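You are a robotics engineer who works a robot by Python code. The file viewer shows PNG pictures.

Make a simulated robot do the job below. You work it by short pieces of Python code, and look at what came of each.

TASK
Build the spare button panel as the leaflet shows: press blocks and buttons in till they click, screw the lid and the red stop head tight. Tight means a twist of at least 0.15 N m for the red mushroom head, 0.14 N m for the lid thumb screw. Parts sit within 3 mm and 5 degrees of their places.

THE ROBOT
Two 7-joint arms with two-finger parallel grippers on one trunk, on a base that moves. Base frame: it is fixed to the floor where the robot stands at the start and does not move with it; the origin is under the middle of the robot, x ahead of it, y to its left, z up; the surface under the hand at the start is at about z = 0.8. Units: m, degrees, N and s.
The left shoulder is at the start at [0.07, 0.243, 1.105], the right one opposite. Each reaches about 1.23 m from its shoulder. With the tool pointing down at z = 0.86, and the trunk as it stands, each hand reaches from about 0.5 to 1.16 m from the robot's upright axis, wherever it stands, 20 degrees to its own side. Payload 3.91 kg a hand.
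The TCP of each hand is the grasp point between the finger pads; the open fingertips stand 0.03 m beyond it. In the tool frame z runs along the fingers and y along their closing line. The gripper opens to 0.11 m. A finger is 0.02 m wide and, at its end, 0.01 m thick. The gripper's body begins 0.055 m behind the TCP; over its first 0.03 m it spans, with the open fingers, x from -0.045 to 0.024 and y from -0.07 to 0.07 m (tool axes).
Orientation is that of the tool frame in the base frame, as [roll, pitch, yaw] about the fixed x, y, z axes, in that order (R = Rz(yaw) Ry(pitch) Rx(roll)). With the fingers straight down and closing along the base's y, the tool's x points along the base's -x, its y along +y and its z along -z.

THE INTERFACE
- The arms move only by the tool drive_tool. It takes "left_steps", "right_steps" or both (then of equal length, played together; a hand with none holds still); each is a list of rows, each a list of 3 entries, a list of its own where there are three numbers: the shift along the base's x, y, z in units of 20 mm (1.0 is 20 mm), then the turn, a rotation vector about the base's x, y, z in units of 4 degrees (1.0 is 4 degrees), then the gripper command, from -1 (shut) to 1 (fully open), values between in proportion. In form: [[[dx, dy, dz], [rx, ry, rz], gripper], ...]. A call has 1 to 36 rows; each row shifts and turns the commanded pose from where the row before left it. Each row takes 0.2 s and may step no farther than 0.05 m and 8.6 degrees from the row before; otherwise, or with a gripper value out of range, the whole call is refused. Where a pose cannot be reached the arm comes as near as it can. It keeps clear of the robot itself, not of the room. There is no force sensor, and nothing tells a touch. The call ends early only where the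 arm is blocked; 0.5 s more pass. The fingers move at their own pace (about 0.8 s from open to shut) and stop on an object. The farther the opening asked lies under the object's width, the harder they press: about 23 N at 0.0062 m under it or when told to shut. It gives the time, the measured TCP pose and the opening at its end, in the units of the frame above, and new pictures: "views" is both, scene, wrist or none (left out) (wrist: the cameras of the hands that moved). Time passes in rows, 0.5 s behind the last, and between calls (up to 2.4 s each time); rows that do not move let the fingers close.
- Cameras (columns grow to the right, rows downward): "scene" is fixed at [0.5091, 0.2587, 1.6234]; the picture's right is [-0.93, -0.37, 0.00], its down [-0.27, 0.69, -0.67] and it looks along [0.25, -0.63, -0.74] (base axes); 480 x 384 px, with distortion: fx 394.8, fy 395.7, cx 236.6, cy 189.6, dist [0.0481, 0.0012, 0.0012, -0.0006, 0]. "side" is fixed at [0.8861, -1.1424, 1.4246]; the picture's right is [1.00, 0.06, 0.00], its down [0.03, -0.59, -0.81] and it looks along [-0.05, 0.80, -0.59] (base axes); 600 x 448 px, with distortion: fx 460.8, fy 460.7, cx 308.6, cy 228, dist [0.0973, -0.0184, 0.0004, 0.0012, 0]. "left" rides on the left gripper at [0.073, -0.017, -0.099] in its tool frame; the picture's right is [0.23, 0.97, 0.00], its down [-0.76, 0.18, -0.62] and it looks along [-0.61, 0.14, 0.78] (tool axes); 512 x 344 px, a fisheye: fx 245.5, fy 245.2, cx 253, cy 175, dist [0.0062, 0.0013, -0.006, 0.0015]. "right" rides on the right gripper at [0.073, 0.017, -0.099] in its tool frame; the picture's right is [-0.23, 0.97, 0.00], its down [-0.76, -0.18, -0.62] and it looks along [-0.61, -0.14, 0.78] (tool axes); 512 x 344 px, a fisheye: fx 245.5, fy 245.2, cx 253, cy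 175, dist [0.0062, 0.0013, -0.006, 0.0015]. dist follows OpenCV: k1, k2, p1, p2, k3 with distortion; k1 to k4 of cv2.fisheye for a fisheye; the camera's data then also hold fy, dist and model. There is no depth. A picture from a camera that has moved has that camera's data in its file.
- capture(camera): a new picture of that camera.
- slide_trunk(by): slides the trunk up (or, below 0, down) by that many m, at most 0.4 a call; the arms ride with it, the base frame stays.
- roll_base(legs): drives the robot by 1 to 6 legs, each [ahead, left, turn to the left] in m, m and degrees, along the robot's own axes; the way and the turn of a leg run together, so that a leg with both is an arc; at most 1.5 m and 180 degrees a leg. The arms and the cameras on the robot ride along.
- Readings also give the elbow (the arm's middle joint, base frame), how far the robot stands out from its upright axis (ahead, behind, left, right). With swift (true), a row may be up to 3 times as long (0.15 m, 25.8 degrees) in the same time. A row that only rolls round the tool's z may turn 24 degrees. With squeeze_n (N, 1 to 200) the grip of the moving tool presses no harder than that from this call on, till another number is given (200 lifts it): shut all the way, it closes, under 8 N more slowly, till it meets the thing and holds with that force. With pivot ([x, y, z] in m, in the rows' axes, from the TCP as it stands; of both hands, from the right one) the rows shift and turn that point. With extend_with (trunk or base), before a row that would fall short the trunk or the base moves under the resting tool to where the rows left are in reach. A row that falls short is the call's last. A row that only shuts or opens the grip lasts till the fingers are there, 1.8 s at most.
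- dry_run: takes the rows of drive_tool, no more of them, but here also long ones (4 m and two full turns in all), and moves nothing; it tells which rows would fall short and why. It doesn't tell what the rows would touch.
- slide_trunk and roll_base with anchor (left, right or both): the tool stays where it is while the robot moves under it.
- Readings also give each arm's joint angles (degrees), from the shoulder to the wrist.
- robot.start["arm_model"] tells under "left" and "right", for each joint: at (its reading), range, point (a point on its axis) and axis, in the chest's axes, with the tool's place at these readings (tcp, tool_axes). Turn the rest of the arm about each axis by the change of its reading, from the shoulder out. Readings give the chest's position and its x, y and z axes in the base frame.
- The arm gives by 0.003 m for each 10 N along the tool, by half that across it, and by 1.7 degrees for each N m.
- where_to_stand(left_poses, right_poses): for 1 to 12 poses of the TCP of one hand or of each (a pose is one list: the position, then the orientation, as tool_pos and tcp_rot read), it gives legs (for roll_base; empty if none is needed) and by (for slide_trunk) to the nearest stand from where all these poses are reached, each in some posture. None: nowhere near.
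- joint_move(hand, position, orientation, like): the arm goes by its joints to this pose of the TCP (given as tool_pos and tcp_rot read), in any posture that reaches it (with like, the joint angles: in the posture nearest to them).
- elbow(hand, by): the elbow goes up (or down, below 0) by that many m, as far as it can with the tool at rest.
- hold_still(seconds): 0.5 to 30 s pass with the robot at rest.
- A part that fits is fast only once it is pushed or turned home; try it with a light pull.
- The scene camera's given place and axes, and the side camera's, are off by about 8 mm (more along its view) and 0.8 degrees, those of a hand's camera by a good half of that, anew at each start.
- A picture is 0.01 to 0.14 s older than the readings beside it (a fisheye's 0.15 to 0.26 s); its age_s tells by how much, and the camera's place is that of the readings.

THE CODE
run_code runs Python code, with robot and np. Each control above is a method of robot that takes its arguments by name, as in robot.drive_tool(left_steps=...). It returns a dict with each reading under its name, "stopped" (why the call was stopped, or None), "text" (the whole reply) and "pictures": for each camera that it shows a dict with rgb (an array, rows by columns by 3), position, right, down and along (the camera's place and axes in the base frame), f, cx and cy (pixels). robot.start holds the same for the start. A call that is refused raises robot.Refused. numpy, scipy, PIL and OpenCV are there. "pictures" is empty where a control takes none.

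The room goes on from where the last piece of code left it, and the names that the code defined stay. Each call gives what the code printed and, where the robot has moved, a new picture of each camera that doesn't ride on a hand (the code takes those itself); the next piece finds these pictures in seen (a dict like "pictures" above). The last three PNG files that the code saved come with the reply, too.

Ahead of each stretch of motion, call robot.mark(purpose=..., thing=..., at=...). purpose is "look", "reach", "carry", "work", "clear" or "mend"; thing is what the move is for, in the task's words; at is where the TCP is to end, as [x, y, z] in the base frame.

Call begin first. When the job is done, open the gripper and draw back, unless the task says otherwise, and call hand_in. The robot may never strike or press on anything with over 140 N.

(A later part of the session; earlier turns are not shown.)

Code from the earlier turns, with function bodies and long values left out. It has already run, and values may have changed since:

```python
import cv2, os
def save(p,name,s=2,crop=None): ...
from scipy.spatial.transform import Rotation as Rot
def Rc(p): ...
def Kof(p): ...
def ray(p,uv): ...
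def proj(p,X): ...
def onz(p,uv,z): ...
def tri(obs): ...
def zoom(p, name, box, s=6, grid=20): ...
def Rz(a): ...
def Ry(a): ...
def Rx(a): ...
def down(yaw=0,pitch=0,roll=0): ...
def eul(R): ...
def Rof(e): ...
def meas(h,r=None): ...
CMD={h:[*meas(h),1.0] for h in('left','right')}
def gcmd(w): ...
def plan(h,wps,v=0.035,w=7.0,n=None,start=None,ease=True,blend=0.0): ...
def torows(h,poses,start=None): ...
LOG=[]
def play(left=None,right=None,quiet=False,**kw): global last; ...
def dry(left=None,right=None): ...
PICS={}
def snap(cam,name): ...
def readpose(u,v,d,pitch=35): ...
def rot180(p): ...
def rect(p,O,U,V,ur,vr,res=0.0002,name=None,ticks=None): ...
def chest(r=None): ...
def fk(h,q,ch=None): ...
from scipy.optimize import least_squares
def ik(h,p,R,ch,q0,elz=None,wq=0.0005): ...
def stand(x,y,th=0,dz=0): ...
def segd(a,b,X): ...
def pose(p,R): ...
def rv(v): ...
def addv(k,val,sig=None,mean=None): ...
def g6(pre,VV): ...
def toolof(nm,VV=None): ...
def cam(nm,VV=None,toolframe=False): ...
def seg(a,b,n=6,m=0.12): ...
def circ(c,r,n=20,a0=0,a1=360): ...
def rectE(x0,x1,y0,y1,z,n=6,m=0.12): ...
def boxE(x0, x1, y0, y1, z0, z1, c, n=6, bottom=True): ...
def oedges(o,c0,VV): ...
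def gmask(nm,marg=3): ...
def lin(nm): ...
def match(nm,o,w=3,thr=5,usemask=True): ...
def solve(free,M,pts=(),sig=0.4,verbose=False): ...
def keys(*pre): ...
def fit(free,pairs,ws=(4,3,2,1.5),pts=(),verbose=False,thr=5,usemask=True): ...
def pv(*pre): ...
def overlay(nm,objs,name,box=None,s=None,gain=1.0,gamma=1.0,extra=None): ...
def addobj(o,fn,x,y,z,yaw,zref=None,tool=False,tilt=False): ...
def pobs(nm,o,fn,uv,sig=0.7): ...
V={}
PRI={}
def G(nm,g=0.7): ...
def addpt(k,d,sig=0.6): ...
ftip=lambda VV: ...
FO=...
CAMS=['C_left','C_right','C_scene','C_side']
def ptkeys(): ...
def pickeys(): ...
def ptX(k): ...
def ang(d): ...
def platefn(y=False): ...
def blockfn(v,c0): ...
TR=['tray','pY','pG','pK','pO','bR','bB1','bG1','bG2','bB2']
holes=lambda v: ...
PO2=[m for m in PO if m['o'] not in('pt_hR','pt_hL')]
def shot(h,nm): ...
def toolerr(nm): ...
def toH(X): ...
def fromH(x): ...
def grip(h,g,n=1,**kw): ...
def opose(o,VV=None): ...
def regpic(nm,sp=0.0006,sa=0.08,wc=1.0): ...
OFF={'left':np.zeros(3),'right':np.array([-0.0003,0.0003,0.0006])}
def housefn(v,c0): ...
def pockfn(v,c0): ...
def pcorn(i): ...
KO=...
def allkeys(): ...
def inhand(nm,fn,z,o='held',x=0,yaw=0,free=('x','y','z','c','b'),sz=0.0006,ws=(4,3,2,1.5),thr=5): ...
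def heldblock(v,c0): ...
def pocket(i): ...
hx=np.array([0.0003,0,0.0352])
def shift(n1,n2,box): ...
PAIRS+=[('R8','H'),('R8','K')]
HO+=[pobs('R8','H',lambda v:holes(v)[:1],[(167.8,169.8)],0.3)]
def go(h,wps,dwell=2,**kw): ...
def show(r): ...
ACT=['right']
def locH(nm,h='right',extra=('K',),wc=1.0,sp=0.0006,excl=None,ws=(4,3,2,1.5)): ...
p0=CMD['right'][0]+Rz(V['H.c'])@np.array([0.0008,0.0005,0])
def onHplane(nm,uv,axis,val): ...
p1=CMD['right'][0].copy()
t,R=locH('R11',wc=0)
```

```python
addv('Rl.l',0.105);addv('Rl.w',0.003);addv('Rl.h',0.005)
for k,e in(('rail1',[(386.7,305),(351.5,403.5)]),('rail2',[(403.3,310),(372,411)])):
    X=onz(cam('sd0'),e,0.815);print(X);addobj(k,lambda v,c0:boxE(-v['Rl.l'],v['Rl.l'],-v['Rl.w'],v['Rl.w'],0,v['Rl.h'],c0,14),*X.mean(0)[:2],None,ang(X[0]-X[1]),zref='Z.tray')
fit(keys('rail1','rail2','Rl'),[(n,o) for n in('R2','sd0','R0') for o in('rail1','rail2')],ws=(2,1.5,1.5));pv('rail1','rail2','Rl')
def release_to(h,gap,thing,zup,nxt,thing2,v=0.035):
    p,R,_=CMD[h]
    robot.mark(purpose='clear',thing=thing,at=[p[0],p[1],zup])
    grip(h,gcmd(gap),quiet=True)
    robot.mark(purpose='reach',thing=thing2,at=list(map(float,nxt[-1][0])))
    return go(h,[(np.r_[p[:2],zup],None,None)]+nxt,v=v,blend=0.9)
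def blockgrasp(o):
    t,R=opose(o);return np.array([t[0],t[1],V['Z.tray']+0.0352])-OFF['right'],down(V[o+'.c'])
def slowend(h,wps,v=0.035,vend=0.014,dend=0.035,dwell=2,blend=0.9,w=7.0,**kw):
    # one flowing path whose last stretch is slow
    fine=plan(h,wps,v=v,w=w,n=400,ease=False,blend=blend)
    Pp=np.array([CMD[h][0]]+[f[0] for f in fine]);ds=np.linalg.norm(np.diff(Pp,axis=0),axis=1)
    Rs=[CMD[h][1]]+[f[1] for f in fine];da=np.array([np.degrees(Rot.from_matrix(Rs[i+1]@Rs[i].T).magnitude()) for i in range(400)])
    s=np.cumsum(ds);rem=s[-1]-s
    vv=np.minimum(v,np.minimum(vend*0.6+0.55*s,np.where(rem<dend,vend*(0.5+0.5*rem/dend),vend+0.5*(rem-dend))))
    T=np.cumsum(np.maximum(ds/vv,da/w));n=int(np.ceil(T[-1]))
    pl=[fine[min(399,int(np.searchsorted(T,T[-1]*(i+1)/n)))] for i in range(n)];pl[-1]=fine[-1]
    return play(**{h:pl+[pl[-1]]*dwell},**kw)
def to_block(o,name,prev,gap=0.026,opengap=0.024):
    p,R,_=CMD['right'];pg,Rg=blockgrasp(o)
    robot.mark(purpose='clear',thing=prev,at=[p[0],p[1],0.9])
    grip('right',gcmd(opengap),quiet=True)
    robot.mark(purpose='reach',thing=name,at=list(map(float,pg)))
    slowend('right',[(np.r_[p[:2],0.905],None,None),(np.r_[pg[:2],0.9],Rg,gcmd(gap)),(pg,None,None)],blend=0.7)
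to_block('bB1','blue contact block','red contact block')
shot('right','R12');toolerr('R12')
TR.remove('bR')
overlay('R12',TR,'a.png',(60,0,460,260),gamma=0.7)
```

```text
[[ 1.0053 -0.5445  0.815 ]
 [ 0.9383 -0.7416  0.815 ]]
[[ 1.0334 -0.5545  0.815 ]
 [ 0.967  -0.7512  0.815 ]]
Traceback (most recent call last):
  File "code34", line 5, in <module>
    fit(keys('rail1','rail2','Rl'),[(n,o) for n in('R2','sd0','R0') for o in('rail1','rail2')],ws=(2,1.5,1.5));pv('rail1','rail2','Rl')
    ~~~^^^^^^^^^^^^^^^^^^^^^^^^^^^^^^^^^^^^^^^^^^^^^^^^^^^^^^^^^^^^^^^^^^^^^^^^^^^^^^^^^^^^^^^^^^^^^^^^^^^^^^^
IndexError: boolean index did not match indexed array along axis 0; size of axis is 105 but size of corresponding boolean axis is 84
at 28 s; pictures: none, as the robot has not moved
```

```python
_boxE=boxE
def boxE(x0,x1,y0,y1,z0,z1,c,n=6,bottom=True):
    c=np.array(c,float);c[:2]=np.where(np.abs(c[:2])<0.02,0,np.sign(c[:2])*10)
    return _boxE(x0,x1,y0,y1,z0,z1,c,n,bottom)
fit(keys('rail1','rail2','Rl'),[(n,o) for n in('R2','sd0','R0') for o in('rail1','rail2')],ws=(2,1.5,1.5));pv('rail1','rail2','Rl')
def blockgrasp(o):
    t,R=opose(o);return np.array([t[0],t[1],V['Z.tray']+0.0352])-OFF['right'],down(V[o+'.c'])
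def slowplan(h,wps,v=0.035,vend=0.014,dend=0.035,dwell=2,blend=0.9,w=7.0,v0=0.009):
    fine=plan(h,wps,v=v,w=w,n=400,ease=False,blend=blend)
    Pp=np.array([CMD[h][0]]+[f[0] for f in fine]);ds=np.linalg.norm(np.diff(Pp,axis=0),axis=1)
    Rs=[CMD[h][1]]+[f[1] for f in fine];da=np.array([np.degrees(Rot.from_matrix(Rs[i+1]@Rs[i].T).magnitude()) for i in range(400)])
    s=np.cumsum(ds);rem=s[-1]-s
    vv=np.minimum(v,np.minimum(v0+0.55*s,np.where(rem<dend,vend*(0.5+0.5*rem/dend),vend+0.5*(rem-dend))))
    T=np.cumsum(np.maximum(ds/vv,da/w));n=int(np.ceil(T[-1]))
    pl=[fine[min(399,int(np.searchsorted(T,T[-1]*(i+1)/n)))] for i in range(n)];pl[-1]=fine[-1]
    return pl+[pl[-1]]*dwell
def flow(h,wps,kw={},**pk): return play(**{h:slowplan(h,wps,**pk)},**kw)
def to_block(o,name,prev,gap=0.026,opengap=0.024):
    p,R,_=CMD['right'];pg,Rg=blockgrasp(o)
    robot.mark(purpose='clear',thing=prev,at=[p[0],p[1],0.9])
    grip('right',gcmd(opengap),quiet=True)
    robot.mark(purpose='reach',thing=name,at=list(map(float,pg)))
    flow('right',[(np.r_[p[:2],0.91],None,None),(np.r_[pg[:2],0.905],Rg,gcmd(gap)),(pg,None,None)],blend=0.7)
to_block('bB1','blue contact block','red contact block')
shot('right','R12');toolerr('R12')
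TR.remove('bR')
overlay('R12',TR,'a.png',(60,0,460,260),gamma=0.7)
```

```text
rail1 x=971.37(0.07) y=-645.25(0.08) c=71.49(0.06)
rail2 x=1000.10(0.08) y=-654.71(0.07) c=71.59(0.07)
Rl l=104.58(0.05) w=3.08(0.05) h=7.02(0.09)
t 33.5 stopped None
  right [ 0.8606 -0.5999  0.8464] gap 0.025 err mm [ 1.1 -1.8  2. ] deg [-0.  -0.  -0.1] q [ 100.   61. -109.  110.  -89.   78.  -26.] elb [0.4965, -0.937, 1.1417]
R12 tool [ 0.8599 -0.599   0.8455] minus cmd mm [ 0.5 -0.9  1.1] deg [-0.04 -0.   -0.15] | reading-cam [ 0.7 -0.9  0.9]
at 34 s; pictures: scene, side, a.png
```

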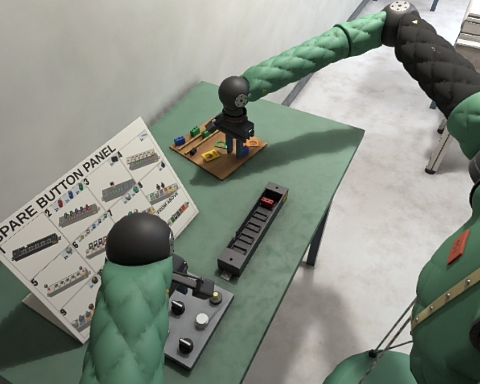

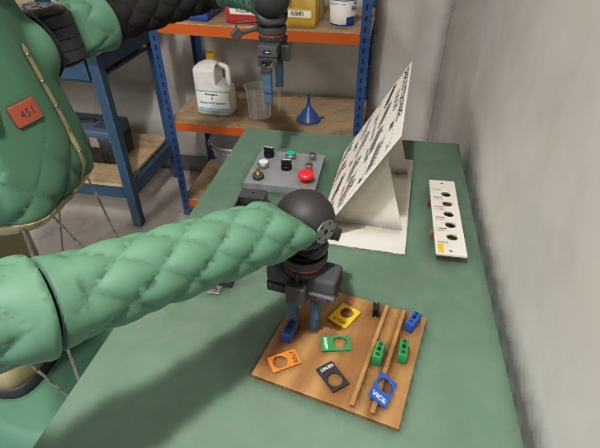

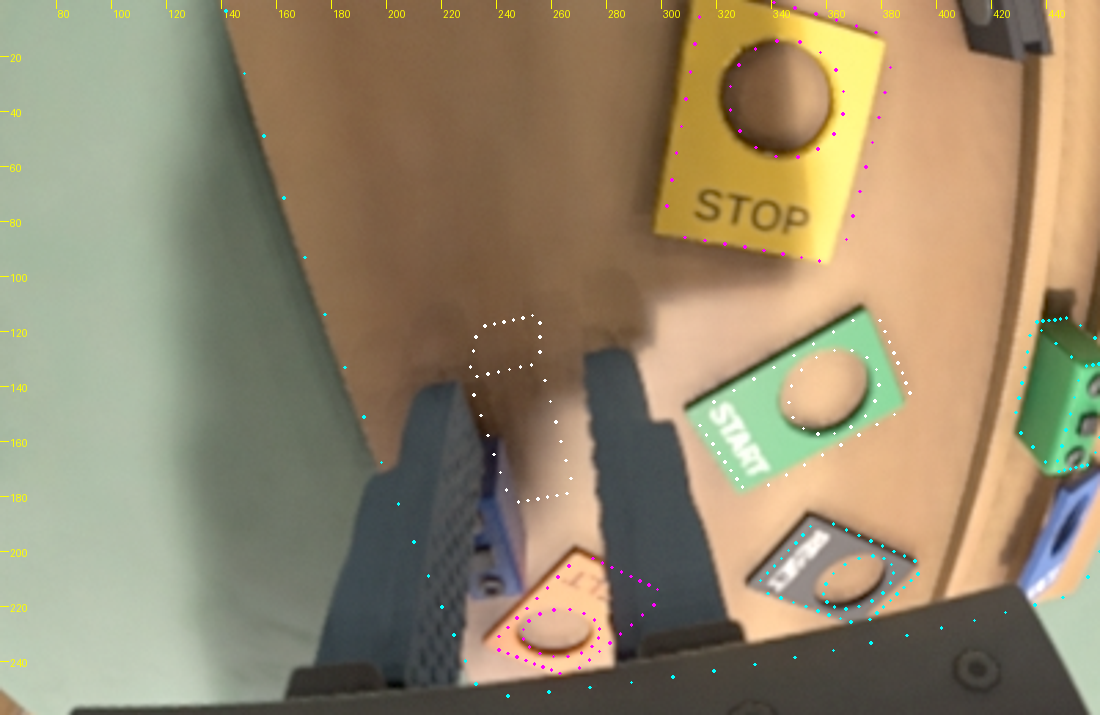

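```python
keep=CMD['right'];CMD['right']=[np.array(PICS['R11']['cmd'][0]),PICS['R11']['cmd'][1],gcmd(0.024)]
p=CMD['right'][0];pg,Rg=blockgrasp('bB1')
pl=slowplan('right',[(np.r_[p[:2],0.91],None,None),(np.r_[pg[:2],0.905],Rg,gcmd(0.026)),(pg,None,None)],blend=0.7)
CMD['right']=keep
for q,R,g in pl: print(q,round(eul(R)[2]-180,1),round((g+1)*0.055,4))
print(LOG[-2]['text']);print(LOG[-1]['text'])
snap('side','sd2');snap('scene','sc2')
zoom(PICS['sd2'],'a.png',(240,270,450,440),5)
zoom(G('R12'),'b.png',(180,110,320,250),6,10)
```

```text
[ 0.7006 -0.4418  0.8562] -6.1 0.024
[ 0.7006 -0.4418  0.8781] -6.1 0.024
[ 0.7041 -0.4453  0.9062] -7.5 0.024
[ 0.7139 -0.4549  0.9096] -14.4 0.0242
[ 0.7248 -0.4657  0.9092] -21.3 0.0243
[ 0.7358 -0.4765  0.9089] -28.2 0.0244
[ 0.7468 -0.4872  0.9085] -35.1 0.0246
[ 0.7577 -0.498   0.9082] -42.0 0.0247
[ 0.7687 -0.5088  0.9079] -48.9 0.0249
[ 0.7796 -0.5196  0.9075] -55.8 0.025
[ 0.7906 -0.5303  0.9072] -62.6 0.0251
[ 0.8015 -0.5411  0.9068] -69.5 0.0253
[ 0.8125 -0.5519  0.9065] -76.4 0.0254
[ 0.8235 -0.5627  0.9061] -83.3 0.0255
[ 0.8344 -0.5734  0.9058] -90.2 0.0257
[ 0.8454 -0.5842  0.9054] -97.1 0.0258
[ 0.8551 -0.5938  0.9028] -103.7 0.026
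[ 0.8593 -0.5979  0.8846] -106.0 0.026
[ 0.8595 -0.5981  0.8711] -106.0 0.026
[ 0.8595 -0.5981  0.8601] -106.0 0.026
[ 0.8595 -0.5981  0.8507] -106.0 0.026
[ 0.8595 -0.5981  0.8444] -106.0 0.026
[ 0.8595 -0.5981  0.8444] -106.0 0.026
[ 0.8595 -0.5981  0.8444] -106.0 0.026
time_s: 28.6
left_tool_pos: [0.745, 0.0191, 1.0116]
left_tcp_rot: [-179.7, 0.2, 173.4]
left_finger_gap: 0.1098
left_joint angles: [97.0, 61.3, -85.1, 126.6, -81.0, 96.3, -120.3]
left_elbow: [0.5023, 0.4575, 1.1415]
right_tool_pos: [0.7005, -0.4421, 0.8433]
right_tcp_rot: [179.9, -0.1, 173.7]
right_finger_gap: 0.0241
right_joint angles: [98.4, 55.4, -108.1, 132.1, -94.3, 78.2, -97.7]
right_elbow: [0.5354, -0.9058, 1.1417]
right joints allow a turn about the tool's z of: [270.0, -70.0]
trunk travel left (down, up): [-0.549, 0.391]
robot x, y, heading: [0.1395, -0.2361, -0.3]
stands out: [0.661, 0.27, 0.781, 0.754]
chest position: [0.1465, -0.2369, 1.1041]
chest axes: [[0.9999, -0.0071, -0.0082], [0.0071, 1.0, -0.0004], [0.0082, 0.0003, 1.0]]
time_s: 33.5
left_tool_pos: [0.7451, 0.0189, 1.0122]
left_tcp_rot: [-179.7, 0.2, 173.4]
left_finger_gap: 0.1098
left_joint angles: [97.1, 61.3, -85.1, 126.6, -80.9, 96.4, -120.2]
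left_elbow: [0.5023, 0.4575, 1.1415]
right_tool_pos: [0.8606, -0.5999, 0.8464]
right_tcp_rot: [180.0, 0.0, 73.9]
right_finger_gap: 0.025
right_joint angles: [99.9, 60.7, -109.1, 109.9, -89.4, 78.2, -26.0]
right_elbow: [0.4965, -0.937, 1.1417]
right joints allow a turn about the tool's z of: [190.0, -140.0]
trunk travel left (down, up): [-0.549, 0.391]
robot x, y, heading: [0.1394, -0.2361, -0.3]
stands out: [0.786, 0.27, 0.78, 0.789]
chest position: [0.1469, -0.2384, 1.1023]
chest axes: [[0.9999, -0.0071, -0.0084], [0.0071, 1.0, 0.0003], [0.0084, -0.0004, 1.0]]
at 34 s; pictures: a.png, b.png
```

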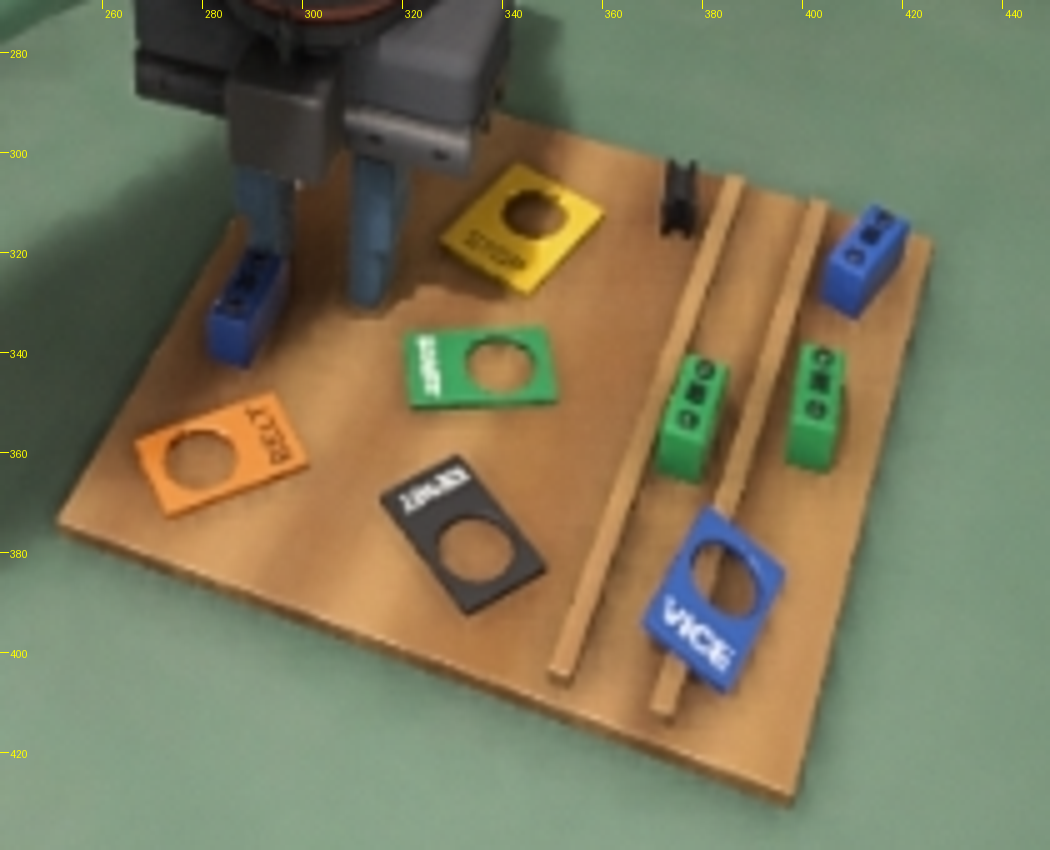

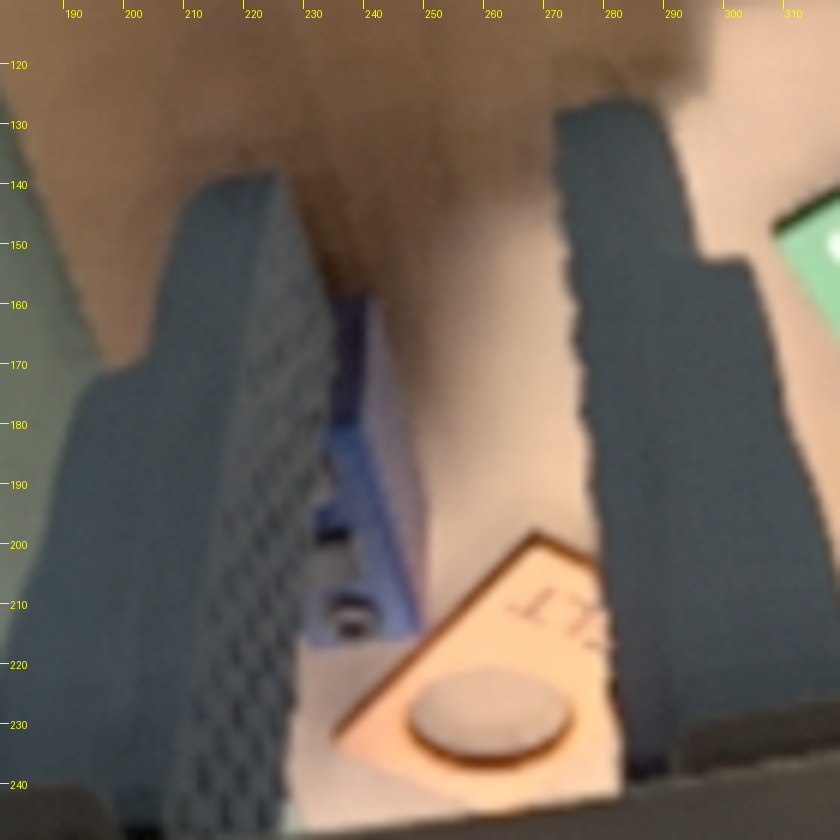

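```python
overlay('R6',['bB1','pO','tray'],'a.png',(110,190,300,270))
overlay('R3',['bB1','pO'],'b.png',(140,150,260,250),gamma=0.6)
old=[V['bB1.x'],V['bB1.y'],V['bB1.c']]
X=onz(cam('sd2'),[(289.7,326)],0.8335)[0];V['bB1.x'],V['bB1.y']=X[:2];V['bB1.c']=-112
fit(keys('bB1'),[('sd2','bB1')],ws=(3,2,1.5));pv('bB1');print(old)
print(sorted(os.listdir('pics'))[-30:])
overlay('sc2',TR,'c.png')
```

```text
bB1 x=837.56(0.17) y=-619.72(0.22) c=-109.99(0.90)
[np.float64(0.8591653761419139), np.float64(-0.5983715429144619), np.float64(-105.9516285842068)]
['046_side.json', '046_side.png', '048_right.json', '048_right.png', '049_scene.json', '049_scene.png', '049_side.json', '049_side.png', '051_right.json', '051_right.png', '052_scene.json', '052_scene.png', '052_side.json', '052_side.png', '054_right.json', '054_right.png', '055_scene.json', '055_scene.png', '055_side.json', '055_side.png', '058_right.json', '058_right.png', '059_scene.json', '059_scene.png', '059_side.json', '059_side.png', '060_side.json', '060_side.png', '061_scene.json', '061_scene.png']
at 34 s; pictures: a.png, b.png, c.png
```

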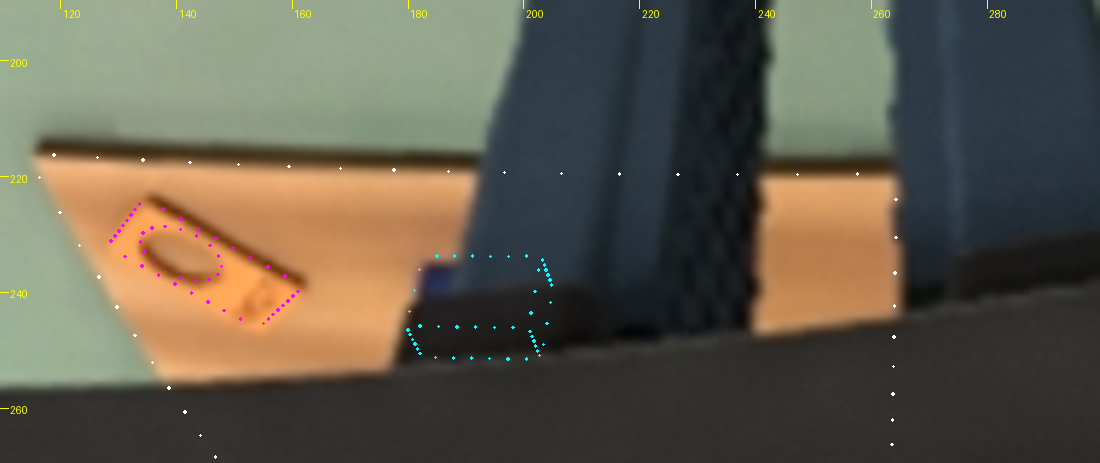

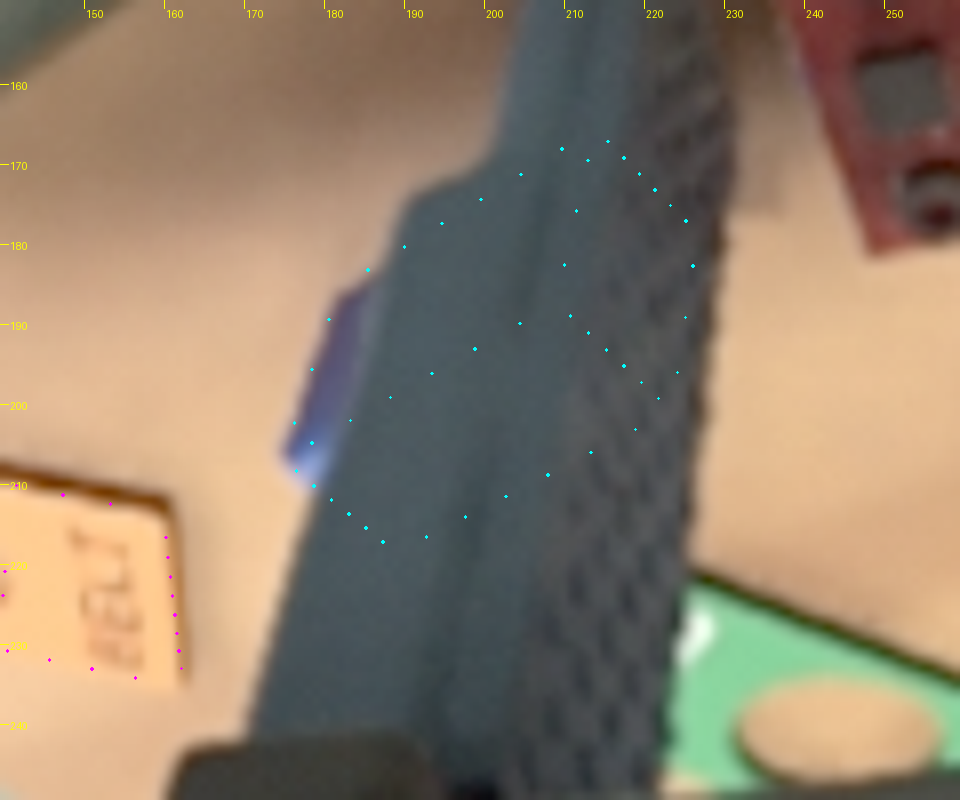

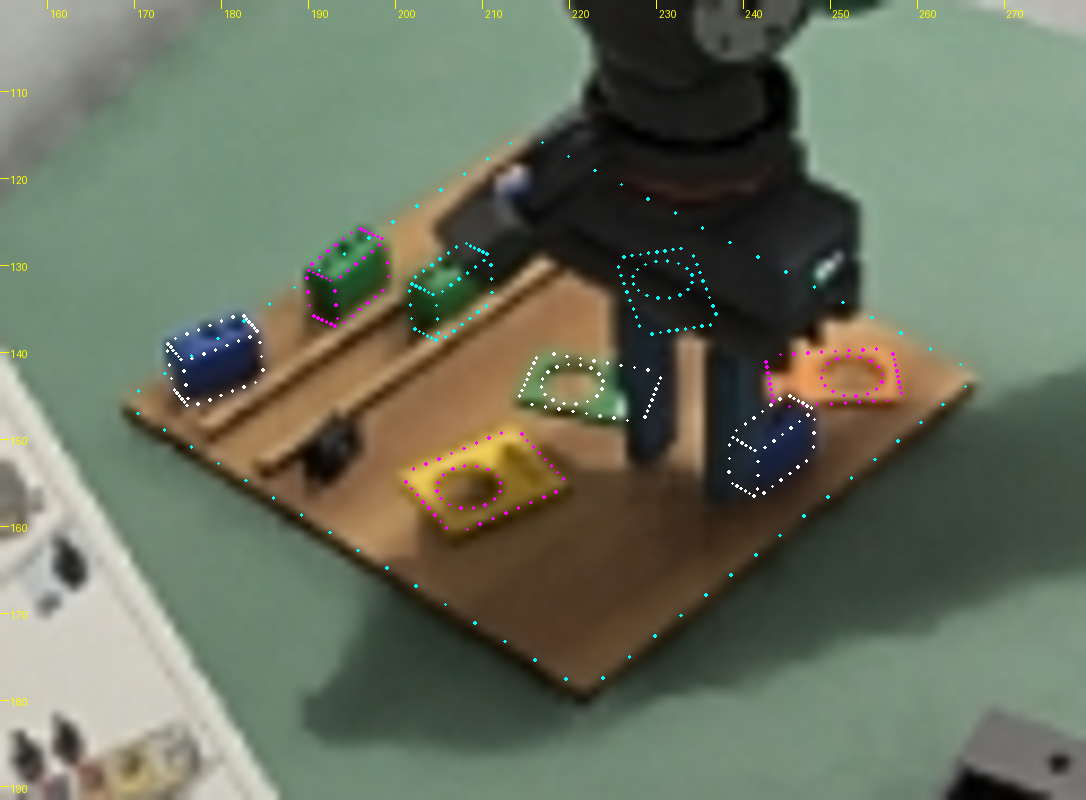

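```python
r=robot.hold_still(seconds=0.5);last=r;show(r)
shot('right','R13')
regpic('R12',sp=0.004,sa=0.5)
TP=['tray','pY','pG','pK','pO','bG1','rail1']
fit(keys('P_R12','P_R13'),[(n,o) for n in('R12','R13') for o in TP],ws=(5,4,3,2,1.5),verbose=False);toolerr('R12');toolerr('R13')
overlay('R13',TR,'a.png',(60,0,512,260),gamma=0.7)
```

```text
t 34.0 stopped None
  right [ 0.8608 -0.5999  0.8465] gap 0.025 err mm [ 1.3 -1.8  2.1] deg [-0.  -0.  -0.1] q [ 100.   61. -109.  110.  -89.   78.  -26.] elb [0.4965, -0.937, 1.1417]
R12 tool [ 0.8615 -0.5998  0.8464] minus cmd mm [ 2.  -1.8  1.9] deg [ 0.11 -0.05  0.13] | reading-cam [-0.9 -0.1  0. ]
R13 tool [ 0.8615 -0.5994  0.8464] minus cmd mm [ 2.  -1.3  2. ] deg [ 0.01 -0.03  0.05] | reading-cam [-0.7 -0.5  0.1]
at 34 s; pictures: scene, side, a.png
```

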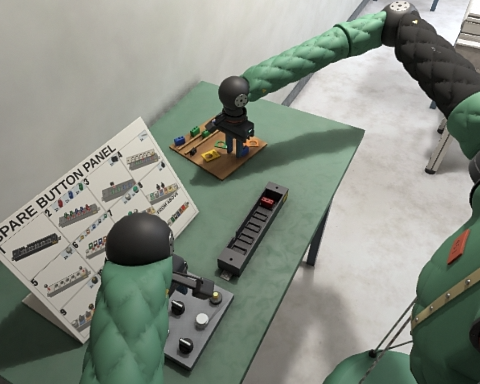

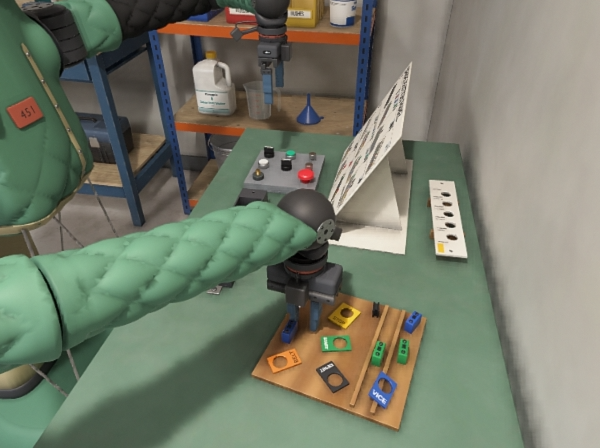

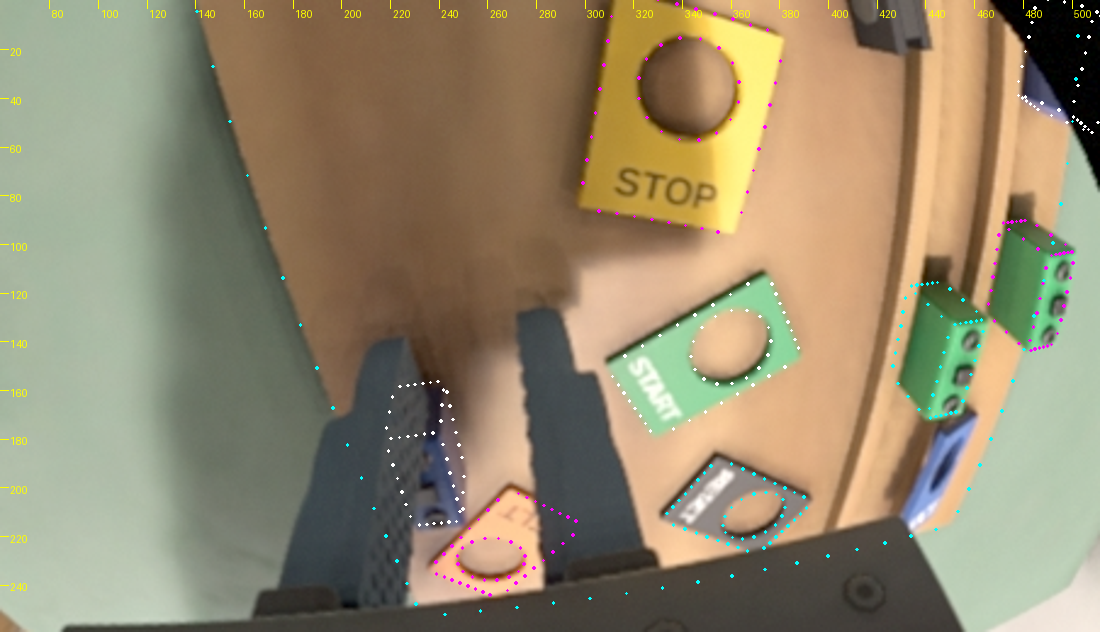

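```python
PICS['R13']['excl']=[]
fit(keys('bB1'),[('sd2','bB1'),('R13','bB1')],ws=(2,1.5));pv('bB1')
pg,Rg=blockgrasp('bB1');p=CMD['right'][0]
robot.mark(purpose='mend',thing='blue contact block',at=list(map(float,pg)))
go('right',[(p+[0,0.001,0.035],None,None),(pg+[0,0,0.035],Rg,gcmd(0.034))],v=0.018,blend=0.5)
shot('right','R14')
fit(keys('P_R14'),[('R14',o) for o in TP],ws=(4,3,2,1.5));toolerr('R14')
fit(keys('bB1'),[('R14','bB1')],ws=(4,3,2,1.5));pv('bB1')
overlay('R14',TR,'a.png',(60,0,512,260),gamma=0.7)
```

```text
bB1 x=837.75(0.09) y=-619.70(0.16) c=-108.60(0.36)
t 36.2 stopped None
  right [ 0.8378 -0.6206  0.8795] gap 0.034 err mm [-0.2 -1.2  0.1] deg [ 0.2 -0.1  0.1] q [ 102.   64. -108.  113.  -88.   81.  -25.] elb [0.4649, -0.9553, 1.1515]
R14 tool [ 0.8397 -0.6206  0.8799] minus cmd mm [ 1.7 -1.2  0.4] deg [ 0.07 -0.14  0.25] | reading-cam [-1.9 -0.  -0.4]
bB1 x=837.02(0.07) y=-621.52(0.10) c=-107.89(0.35)
at 36 s; pictures: scene, side, a.png
```

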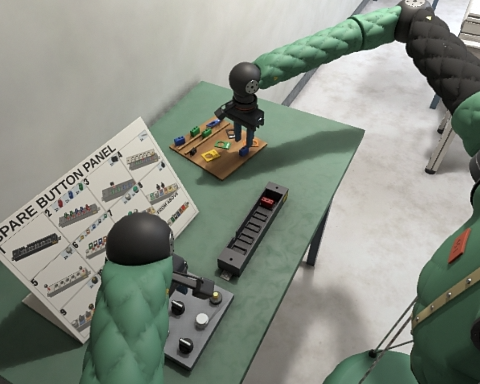

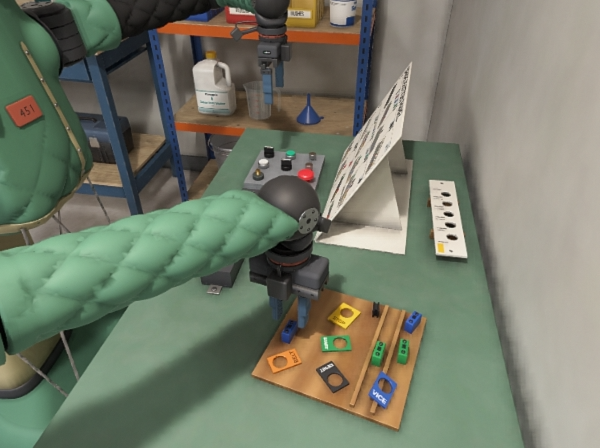

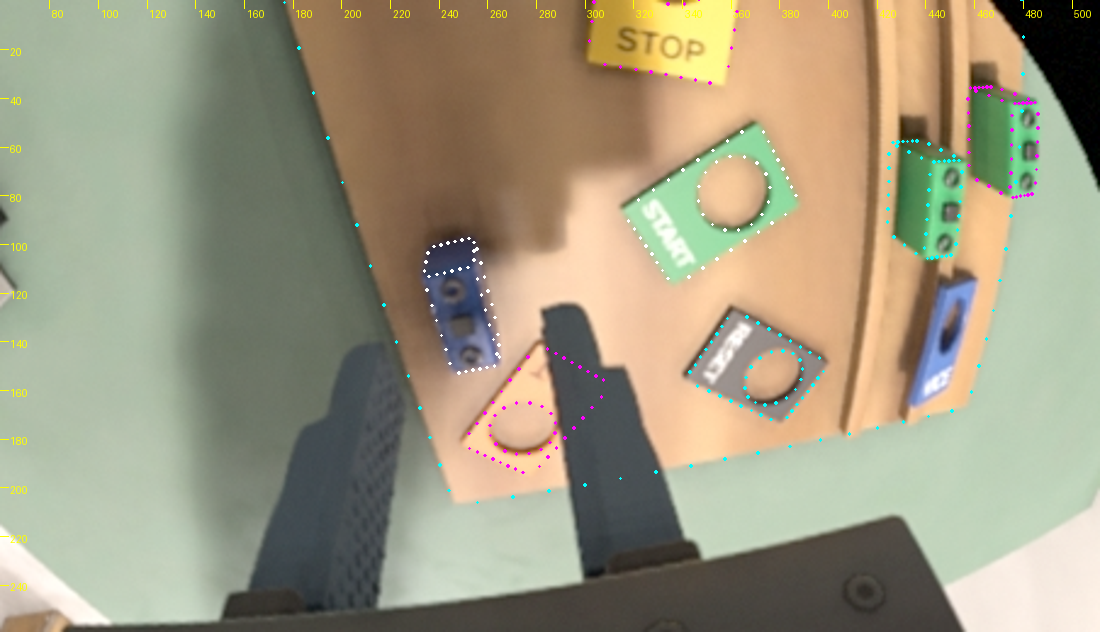

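```python
PAIRS=[pp for pp in PAIRS if pp[1]!='bB1']+[(n,o) for n in('R13','R14') for o in('tray','pY','pG','pK','pO','bG2')]+[('R14','bB1'),('R11','H'),('R11','K')]
GK=['tray','pY','pG','pK','pO','bR','bB1','bG1','bG2','bB2','PLd','B','H','Hd','Kd','Z.tray','F']
def allkeys():
    used={n for n,o in PAIRS}|{m['nm'] for m in PO2}
    return keys(*CAMS,*GK)+ptkeys()+keys(*['P_'+n for n in used])
def BA(ws=(2,1.5)): fit(allkeys(),PAIRS,ws=ws,pts=PO2+FO+HO+KO,thr=3)
BA();pv(*CAMS,'F','Z','bB1','bG1','bG2','bB2','H','Kd','B','PLd');[toolerr(n) for n in('R2','R3','R6','R8','R13','R14')]
def correct(nm,h='right'):
    # measured tool minus command at that picture
    t,R=toolof(nm);return t-PICS[nm]['cmd'][0]
t,R=opose('bB1');pg=np.array([t[0],t[1],V['Z.tray']+0.0352])-correct('R14')
robot.mark(purpose='reach',thing='blue contact block',at=list(map(float,pg)))
go('right',[(pg,down(V['bB1.c']),None)],v=0.014)
shot('right','R15')
fit(keys('P_R15'),[('R15',o) for o in TP],ws=(4,3,2,1.5));toolerr('R15')
def blockfull(v,c0): return blockfn(v,c0)
inhand('R15',heldblock,0.0352,free=('x','y','c'))
overlay('R15',['held'],'a.png',(180,90,330,220),gamma=0.7)
```

```text
C_left x=-16.24(0.48) y=1.22(0.44) z=12.08(1.58) a=0.11(0.15) b=0.13(0.22) c=0.03(0.10)
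C_right x=-0.54(0.22) y=1.70(0.21) z=5.47(1.56) a=0.48(0.04) b=0.12(0.05) c=0.30(0.08)
C_scene x=5.88(1.72) y=1.28(1.44) z=10.86(2.61) a=-1.08(0.10) b=-0.02(0.08) c=-0.14(0.08)
C_side x=7.16(1.29) y=9.85(0.90) z=-5.47(1.96) a=-0.42(0.06) b=-0.35(0.08) c=-0.13(0.08)
F z=26.17(1.56) w=9.50(0.09)
Z table=802.00(0.00) tray=809.44(1.56)
bB1 x=836.15(0.31) y=-620.94(0.33) c=-108.09(0.34)
bG1 x=979.93(0.41) y=-655.79(0.43) c=-106.47(0.59)
bG2 x=1019.64(0.44) y=-649.01(0.44) c=-102.73(0.40)
bB2 x=1043.22(0.46) y=-586.50(0.46) c=-125.83(0.64)
H x=702.66(0.42) y=-356.19(0.38) c=-6.27(0.08) z=841.12(1.56)
Kd y1=84.45(0.37) y2=42.69(0.30) y3=0.70(0.23) y4=-41.79(0.19) y5=-85.67(0.20) x=6.14(0.23) l=17.77(0.06) w=9.30(0.04) z=-27.83(0.34)
B l=15.38(0.04) w=6.81(0.03) h=21.93(0.10)
PLd t=3.86(0.08) r=11.51(0.03) x0=30.67(0.07) x1=16.82(0.07) w=14.75(0.04) wy=18.93(0.05) x1y=17.31(0.11)
R2 tool [ 0.8447 -0.5448  0.9493] minus cmd mm [-0.3  0.2 -0.7] deg [ 0.14 -0.14  0.04] | reading-cam [0.5 0.3 1.8]
R3 tool [ 0.8633 -0.5498  0.8451] minus cmd mm [-0.6 -0.1  0.6] deg [-0.11  0.11 -0.26] | reading-cam [-0.2  0.4 -0.3]
R6 tool [ 0.6928 -0.4458  0.9263] minus cmd mm [-0.4 -0.3  1.3] deg [-0.12 -0.14 -0.38] | reading-cam [-1.1  1.1 -0.8]
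R8 tool [ 0.6993 -0.4427  0.8518] minus cmd mm [-0.5 -0.4  1.1] deg [ 0.15  0.2  -0.19] | reading-cam [0.2 0.2 1.3]
R13 tool [ 0.8605 -0.5991  0.8462] minus cmd mm [ 1.1 -1.   1.8] deg [-0.01  0.02 -0.02] | reading-cam [ 0.3 -0.8  0.3]
R14 tool [ 0.8387 -0.6204  0.8795] minus cmd mm [ 0.7 -0.9  0. ] deg [ 0.09 -0.12  0.11] | reading-cam [-0.9 -0.2  0. ]
t 37.7 stopped None
  right [ 0.8351 -0.6224  0.8458] gap 0.034 err mm [-0.4 -2.4  1.2] deg [0.1 0.1 0.1] q [  99.   64. -109.  112.  -90.   79.  -25.] elb [0.4643, -0.9534, 1.1365]
R15 tool [ 0.8361 -0.6216  0.8457] minus cmd mm [ 0.6 -1.6  1.1] deg [ 0.09 -0.03  0.17] | reading-cam [-1.  -0.8  0.1]
held x=1.21(0.10) y=0.27(0.07) c=0.90(0.44) z=35.20(0.43) a=0.00(0.00) b=0.00(0.40)
at 38 s; pictures: scene, side, a.png
```

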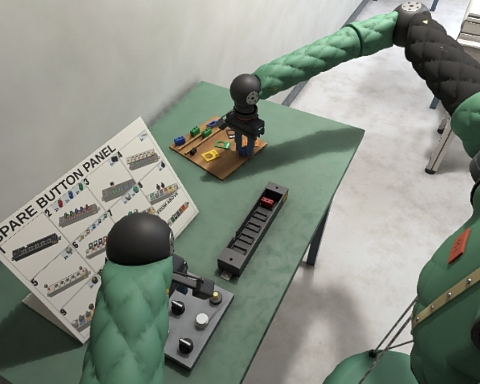

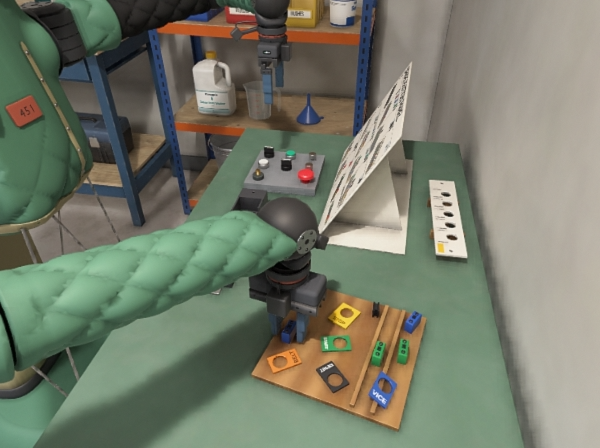

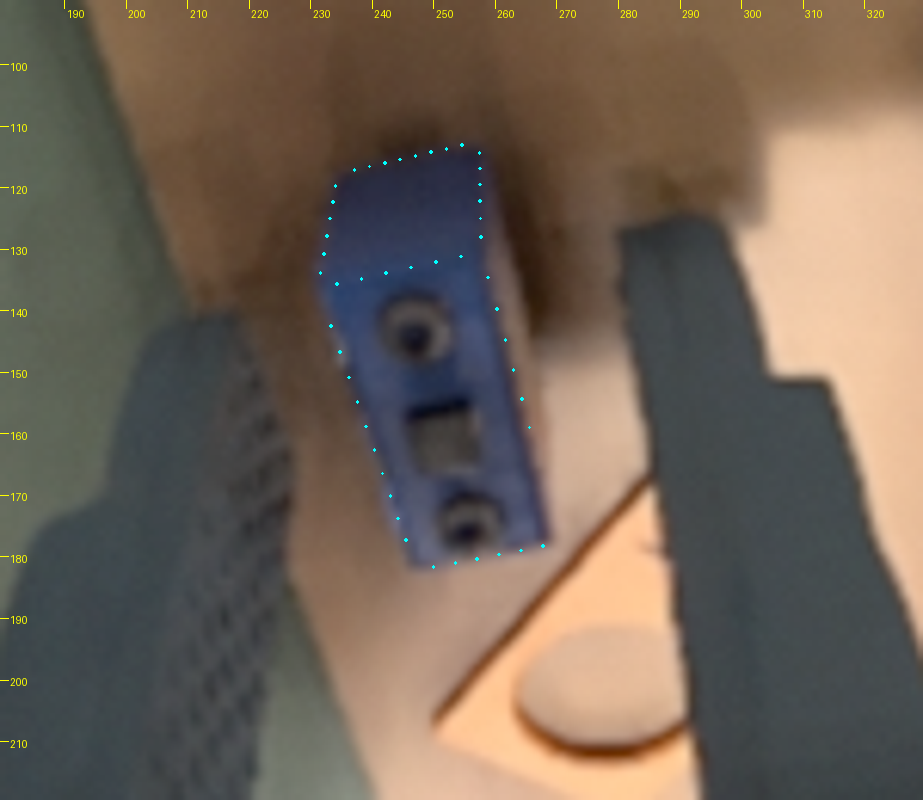

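```python
def carry_block(name,i,hx,nm):
    robot.mark(purpose='carry',thing=name,at=list(map(float,pocket(i)+[0,0,0.03])))
    grip('right',-1,quiet=True);print('gap',last['right_finger_gap'])
    RH=down(V['H.c']);tgt=pocket(i)-RH@hx-OFF['right']+[0,0,0.003];p=CMD['right'][0]
    flow('right',[(np.r_[p[:2],0.91],None,None),(np.r_[tgt[:2],0.915],RH,None),(tgt,None,None)],blend=0.7,w=8)
    t,R=locH(nm);inhand(nm,heldblock,hx[2],free=('x','y'),x=hx[0])
    e=toH(t+R@hx)-toH(pocket(i));print('block bottom vs pocket',e)
    overlay(nm,['H','K','held'],'a.png',(130,50,500,230),3.5,gain=2)
    return e
hx=np.array([0.001,0,0.0362])
e=carry_block('blue contact block',4,hx,'R16')
```

```text
gap 0.0128
t 43.2 stopped None
  right [ 0.7055 -0.3979  0.8541] gap 0.0128 err mm [0.  0.3 2.4] deg [ 0.2 -0.1 -0. ] q [  99.   50. -107.  131.  -93.   78.  -93.] elb [0.5769, -0.8756, 1.1504]
R16 tool [ 0.7048 -0.3978  0.8535] minus cmd mm [-0.7  0.4  1.8] deg [ 0.04 -0.12 -0.1 ] | reading-cam [ 0.7 -0.1  0.6]
held x=0.71(0.09) y=-1.04(0.08) c=0.00(0.44) z=36.20(0.43) a=0.00(0.00) b=0.00(0.40)
block bottom vs pocket [-0.0004  0.0007  0.004 ]
at 43 s; pictures: scene, side, a.png
```

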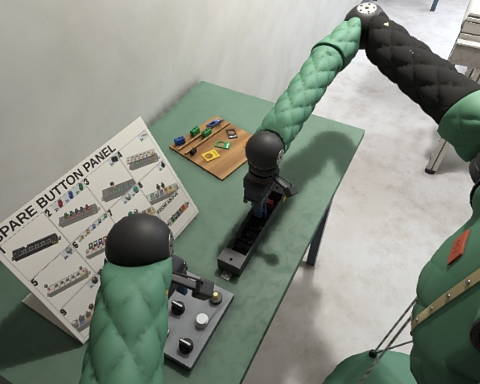

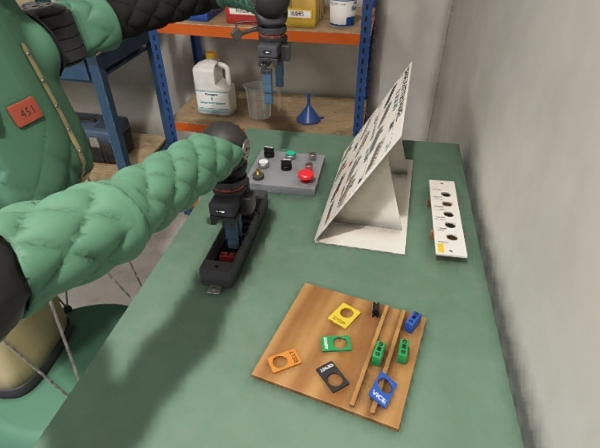

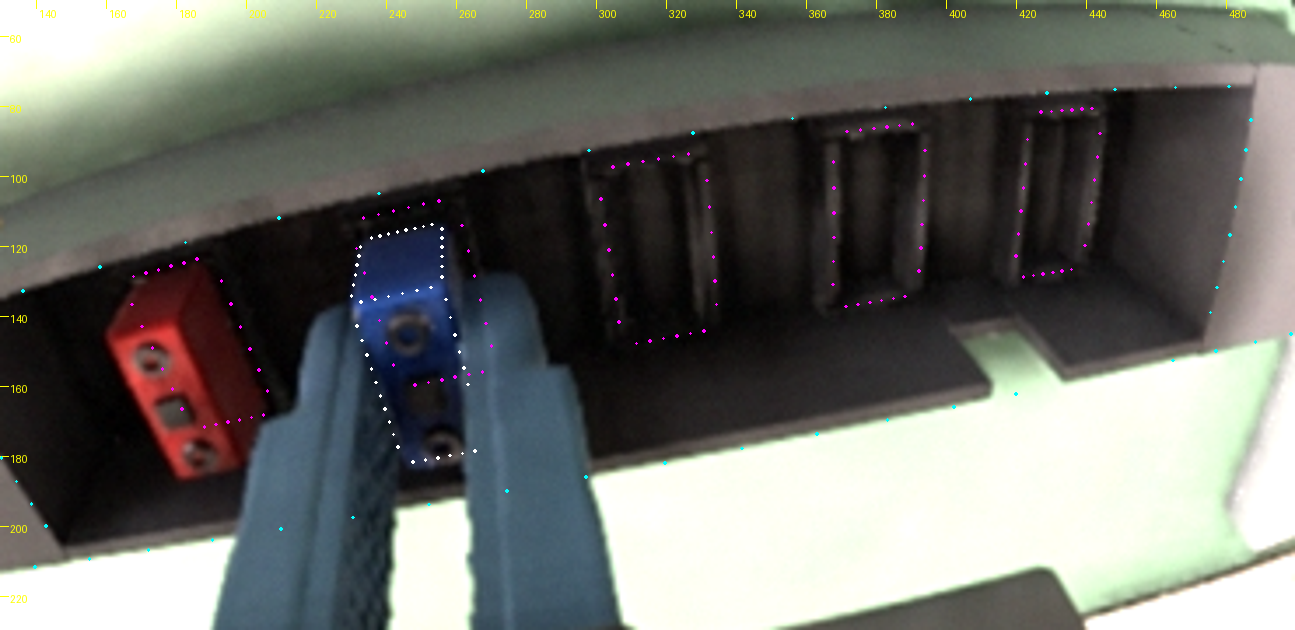

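```python
def press_block(name,i,hx,e,nm,prev):
    off=correct(prev)
    p0=CMD['right'][0]-Rz(V['H.c'])@np.array([e[0],e[1],0]);d=e[2]+0.0055+0.008
    robot.mark(purpose='work',thing=name,at=list(map(float,p0-[0,0,e[2]+0.0055])))
    go('right',[(p0-[0,0,0.002],None,None),(p0-[0,0,d],None,None)],v=0.0045,ease=False)
    t,R=locH(nm+'a',wc=0);e1=toH(t+R@hx)-toH(pocket(i));print('pressed',e1,'slip',shift(prev,nm+'a',(238,135,258,184)))
    if e1[2]>-0.0043: print('NOT HOME');return False
    p1=CMD['right'][0].copy();p1[2]=t[2]-off[2]+0.0017
    go('right',[(p1,None,None)],n=2)
    t,R=locH(nm+'b',wc=0);e2=toH(t+R@hx)-toH(pocket(i));print('pulled',e2,'slip',shift(nm+'a',nm+'b',(238,135,258,184)))
    overlay(nm+'b',['H','K'],'a.png',(130,50,500,230),3,gain=2)
    return e2[2]-e1[2]<0.0006
print(press_block('blue contact block',4,np.array([0.0008,0,0.0362]),e+[0.0002,0,0],'R17','R16'))
```

```text
t 44.5 stopped None
  right [ 0.7056 -0.3974  0.8441] gap 0.0128 err mm [-0.1  1.5  9.9] deg [ 0.1 -0.  -0. ] q [  98.   50. -107.  130.  -94.   78.  -94.] elb [0.5777, -0.8695, 1.144]
R17a tool [ 0.705  -0.3981  0.8429] minus cmd mm [-0.7  0.8  8.8] deg [-0.09  0.01 -0.08] | reading-cam [0.6 0.7 1.2]
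pressed [-0.0001  0.0003 -0.0066] slip (0.8398, array([0.304, 0.287], dtype=float32))
t 46.0 stopped None
  right [ 0.7062 -0.3982  0.8437] gap 0.0128 err mm [0.5 0.7 0.9] deg [ 0.3 -0.  -0. ] q [  98.   50. -107.  131.  -94.   78.  -94.] elb [0.5788, -0.8761, 1.1445]
R17b tool [ 0.7053 -0.3981  0.844 ] minus cmd mm [-0.3  0.9  1.2] deg [ 0.01 -0.2  -0.12] | reading-cam [ 0.9 -0.1 -0.3]
pulled [ 0.0004  0.0005 -0.0055] slip (0.9892, array([-0.0022, -0.0576], dtype=float32))
False
at 46 s; pictures: scene, side, a.png
```

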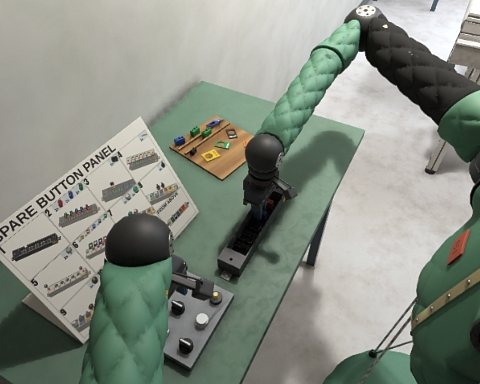

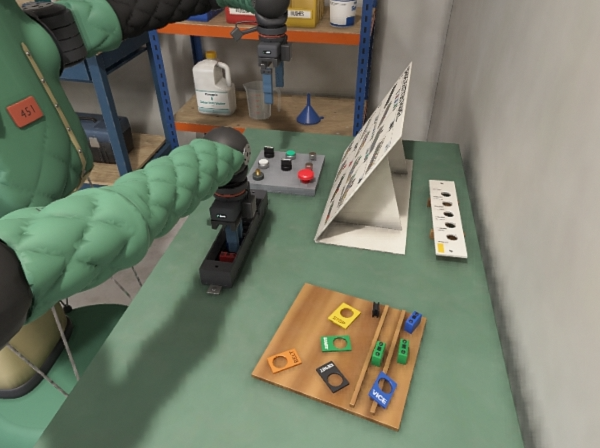

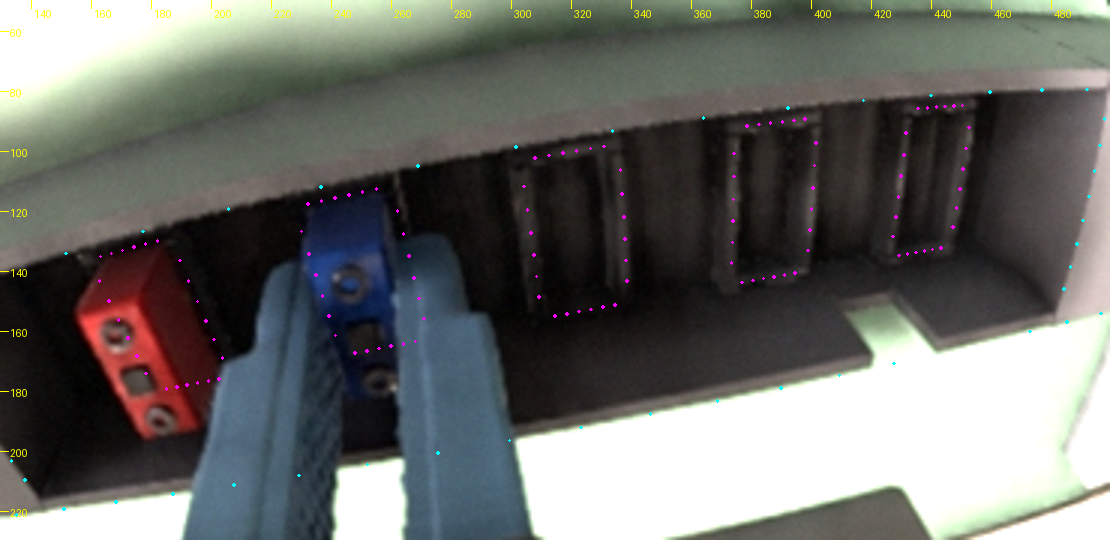

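```python
def depthpts(nm,uv):
    c=cam(nm);t,R=opose('H');o=R.T@(c['position']-t);d=ray(c,uv)@R
    top=V.get('TOP',0.0)
    X=o+d*((top-o[2])/d[:,2])[:,None]
    inH=(np.abs(X[:,0])<0.034)&(np.abs(X[:,1])<0.15)
    op=(np.abs(X[:,0])<0.022)&(X[:,1]<0.104)&(X[:,1]>-0.114)&(top==0)
    z=np.where(op,-0.018,np.where(inH,top,-0.038))
    X=o+d*((z-o[2])/d[:,2])[:,None]
    return X@R.T+t,(d[:,2]<-0.25)&(np.linalg.norm(X[:,:2],axis=1)<0.3)
def relmotion(n1,n2,pt=(0,0,0.03),excl=None,verbose=True):
    g=[cv2.cvtColor(np.clip(255*(PICS[n]['rgb']/255.)**0.6,0,255).astype(np.uint8),cv2.COLOR_RGB2GRAY) for n in(n1,n2)]
    m=(1-gmask(n1,9)).astype(np.uint8)
    for a,b,c,d in (excl or PICS[n1].get('excl',[])): m[max(0,b-8):d+8,max(0,a-8):c+8]=0
    f=cv2.goodFeaturesToTrack(g[0],200,0.004,6,mask=m,blockSize=5)
    f2,st,er=cv2.calcOpticalFlowPyrLK(g[0],g[1],f,None,winSize=(11,11),maxLevel=2,criteria=(3,40,0.001))
    fb,st2,_=cv2.calcOpticalFlowPyrLK(g[1],g[0],f2,None,winSize=(11,11),maxLevel=2,criteria=(3,40,0.001))
    X,ok=depthpts(n1,f[:,0]);ok&=(st[:,0]==1)&(np.linalg.norm(fb-f,axis=2)[:,0]<0.15)
    c=cam(n1);t,R=toolof(n1);P0=t+R@np.array(pt)
    def res(x):
        Q=rv(x[3:]);cc=dict(c);M=Q@Rc(c);cc.update(position=P0+x[:3]*1e-3+Q@(c['position']-P0),right=M[:,0],down=M[:,1],along=M[:,2])
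        return np.r_[(proj(cc,X[ok])-f2[ok,0]).ravel(),x[3:]*0.2]
    s=least_squares(res,np.zeros(6),loss='cauchy',f_scale=0.15)
    if verbose: print('rel',n1,n2,'mm',np.round(s.x[:3],2),'deg',np.round(s.x[3:],2),'n',ok.sum(),'med',round(np.median(np.abs(s.fun)),3))
    return s.x
relmotion('R10','R11');relmotion('R9','R10');relmotion('R17a','R17b');relmotion('R16','R17a');relmotion('R7','R8')
```

```text
rel R10 R11 mm [0.39 0.07 0.2 ] deg [0.06 0.38 0.02] n 92 med 0.267
rel R9 R10 mm [ 0.05  0.06 -0.15] deg [-0.06  0.22 -0.04] n 89 med 0.207
rel R17a R17b mm [0.61 0.15 1.18] deg [ 0.06 -0.54  0.01] n 53 med 0.214
rel R16 R17a mm [  0.08  -0.24 -10.39] deg [0.11 0.41 0.04] n 66 med 0.429
rel R7 R8 mm [ 0.36  0.25 -3.56] deg [ 0.02  0.11 -0.01] n 71 med 0.238
at 46 s; pictures: none, as the robot has not moved
```

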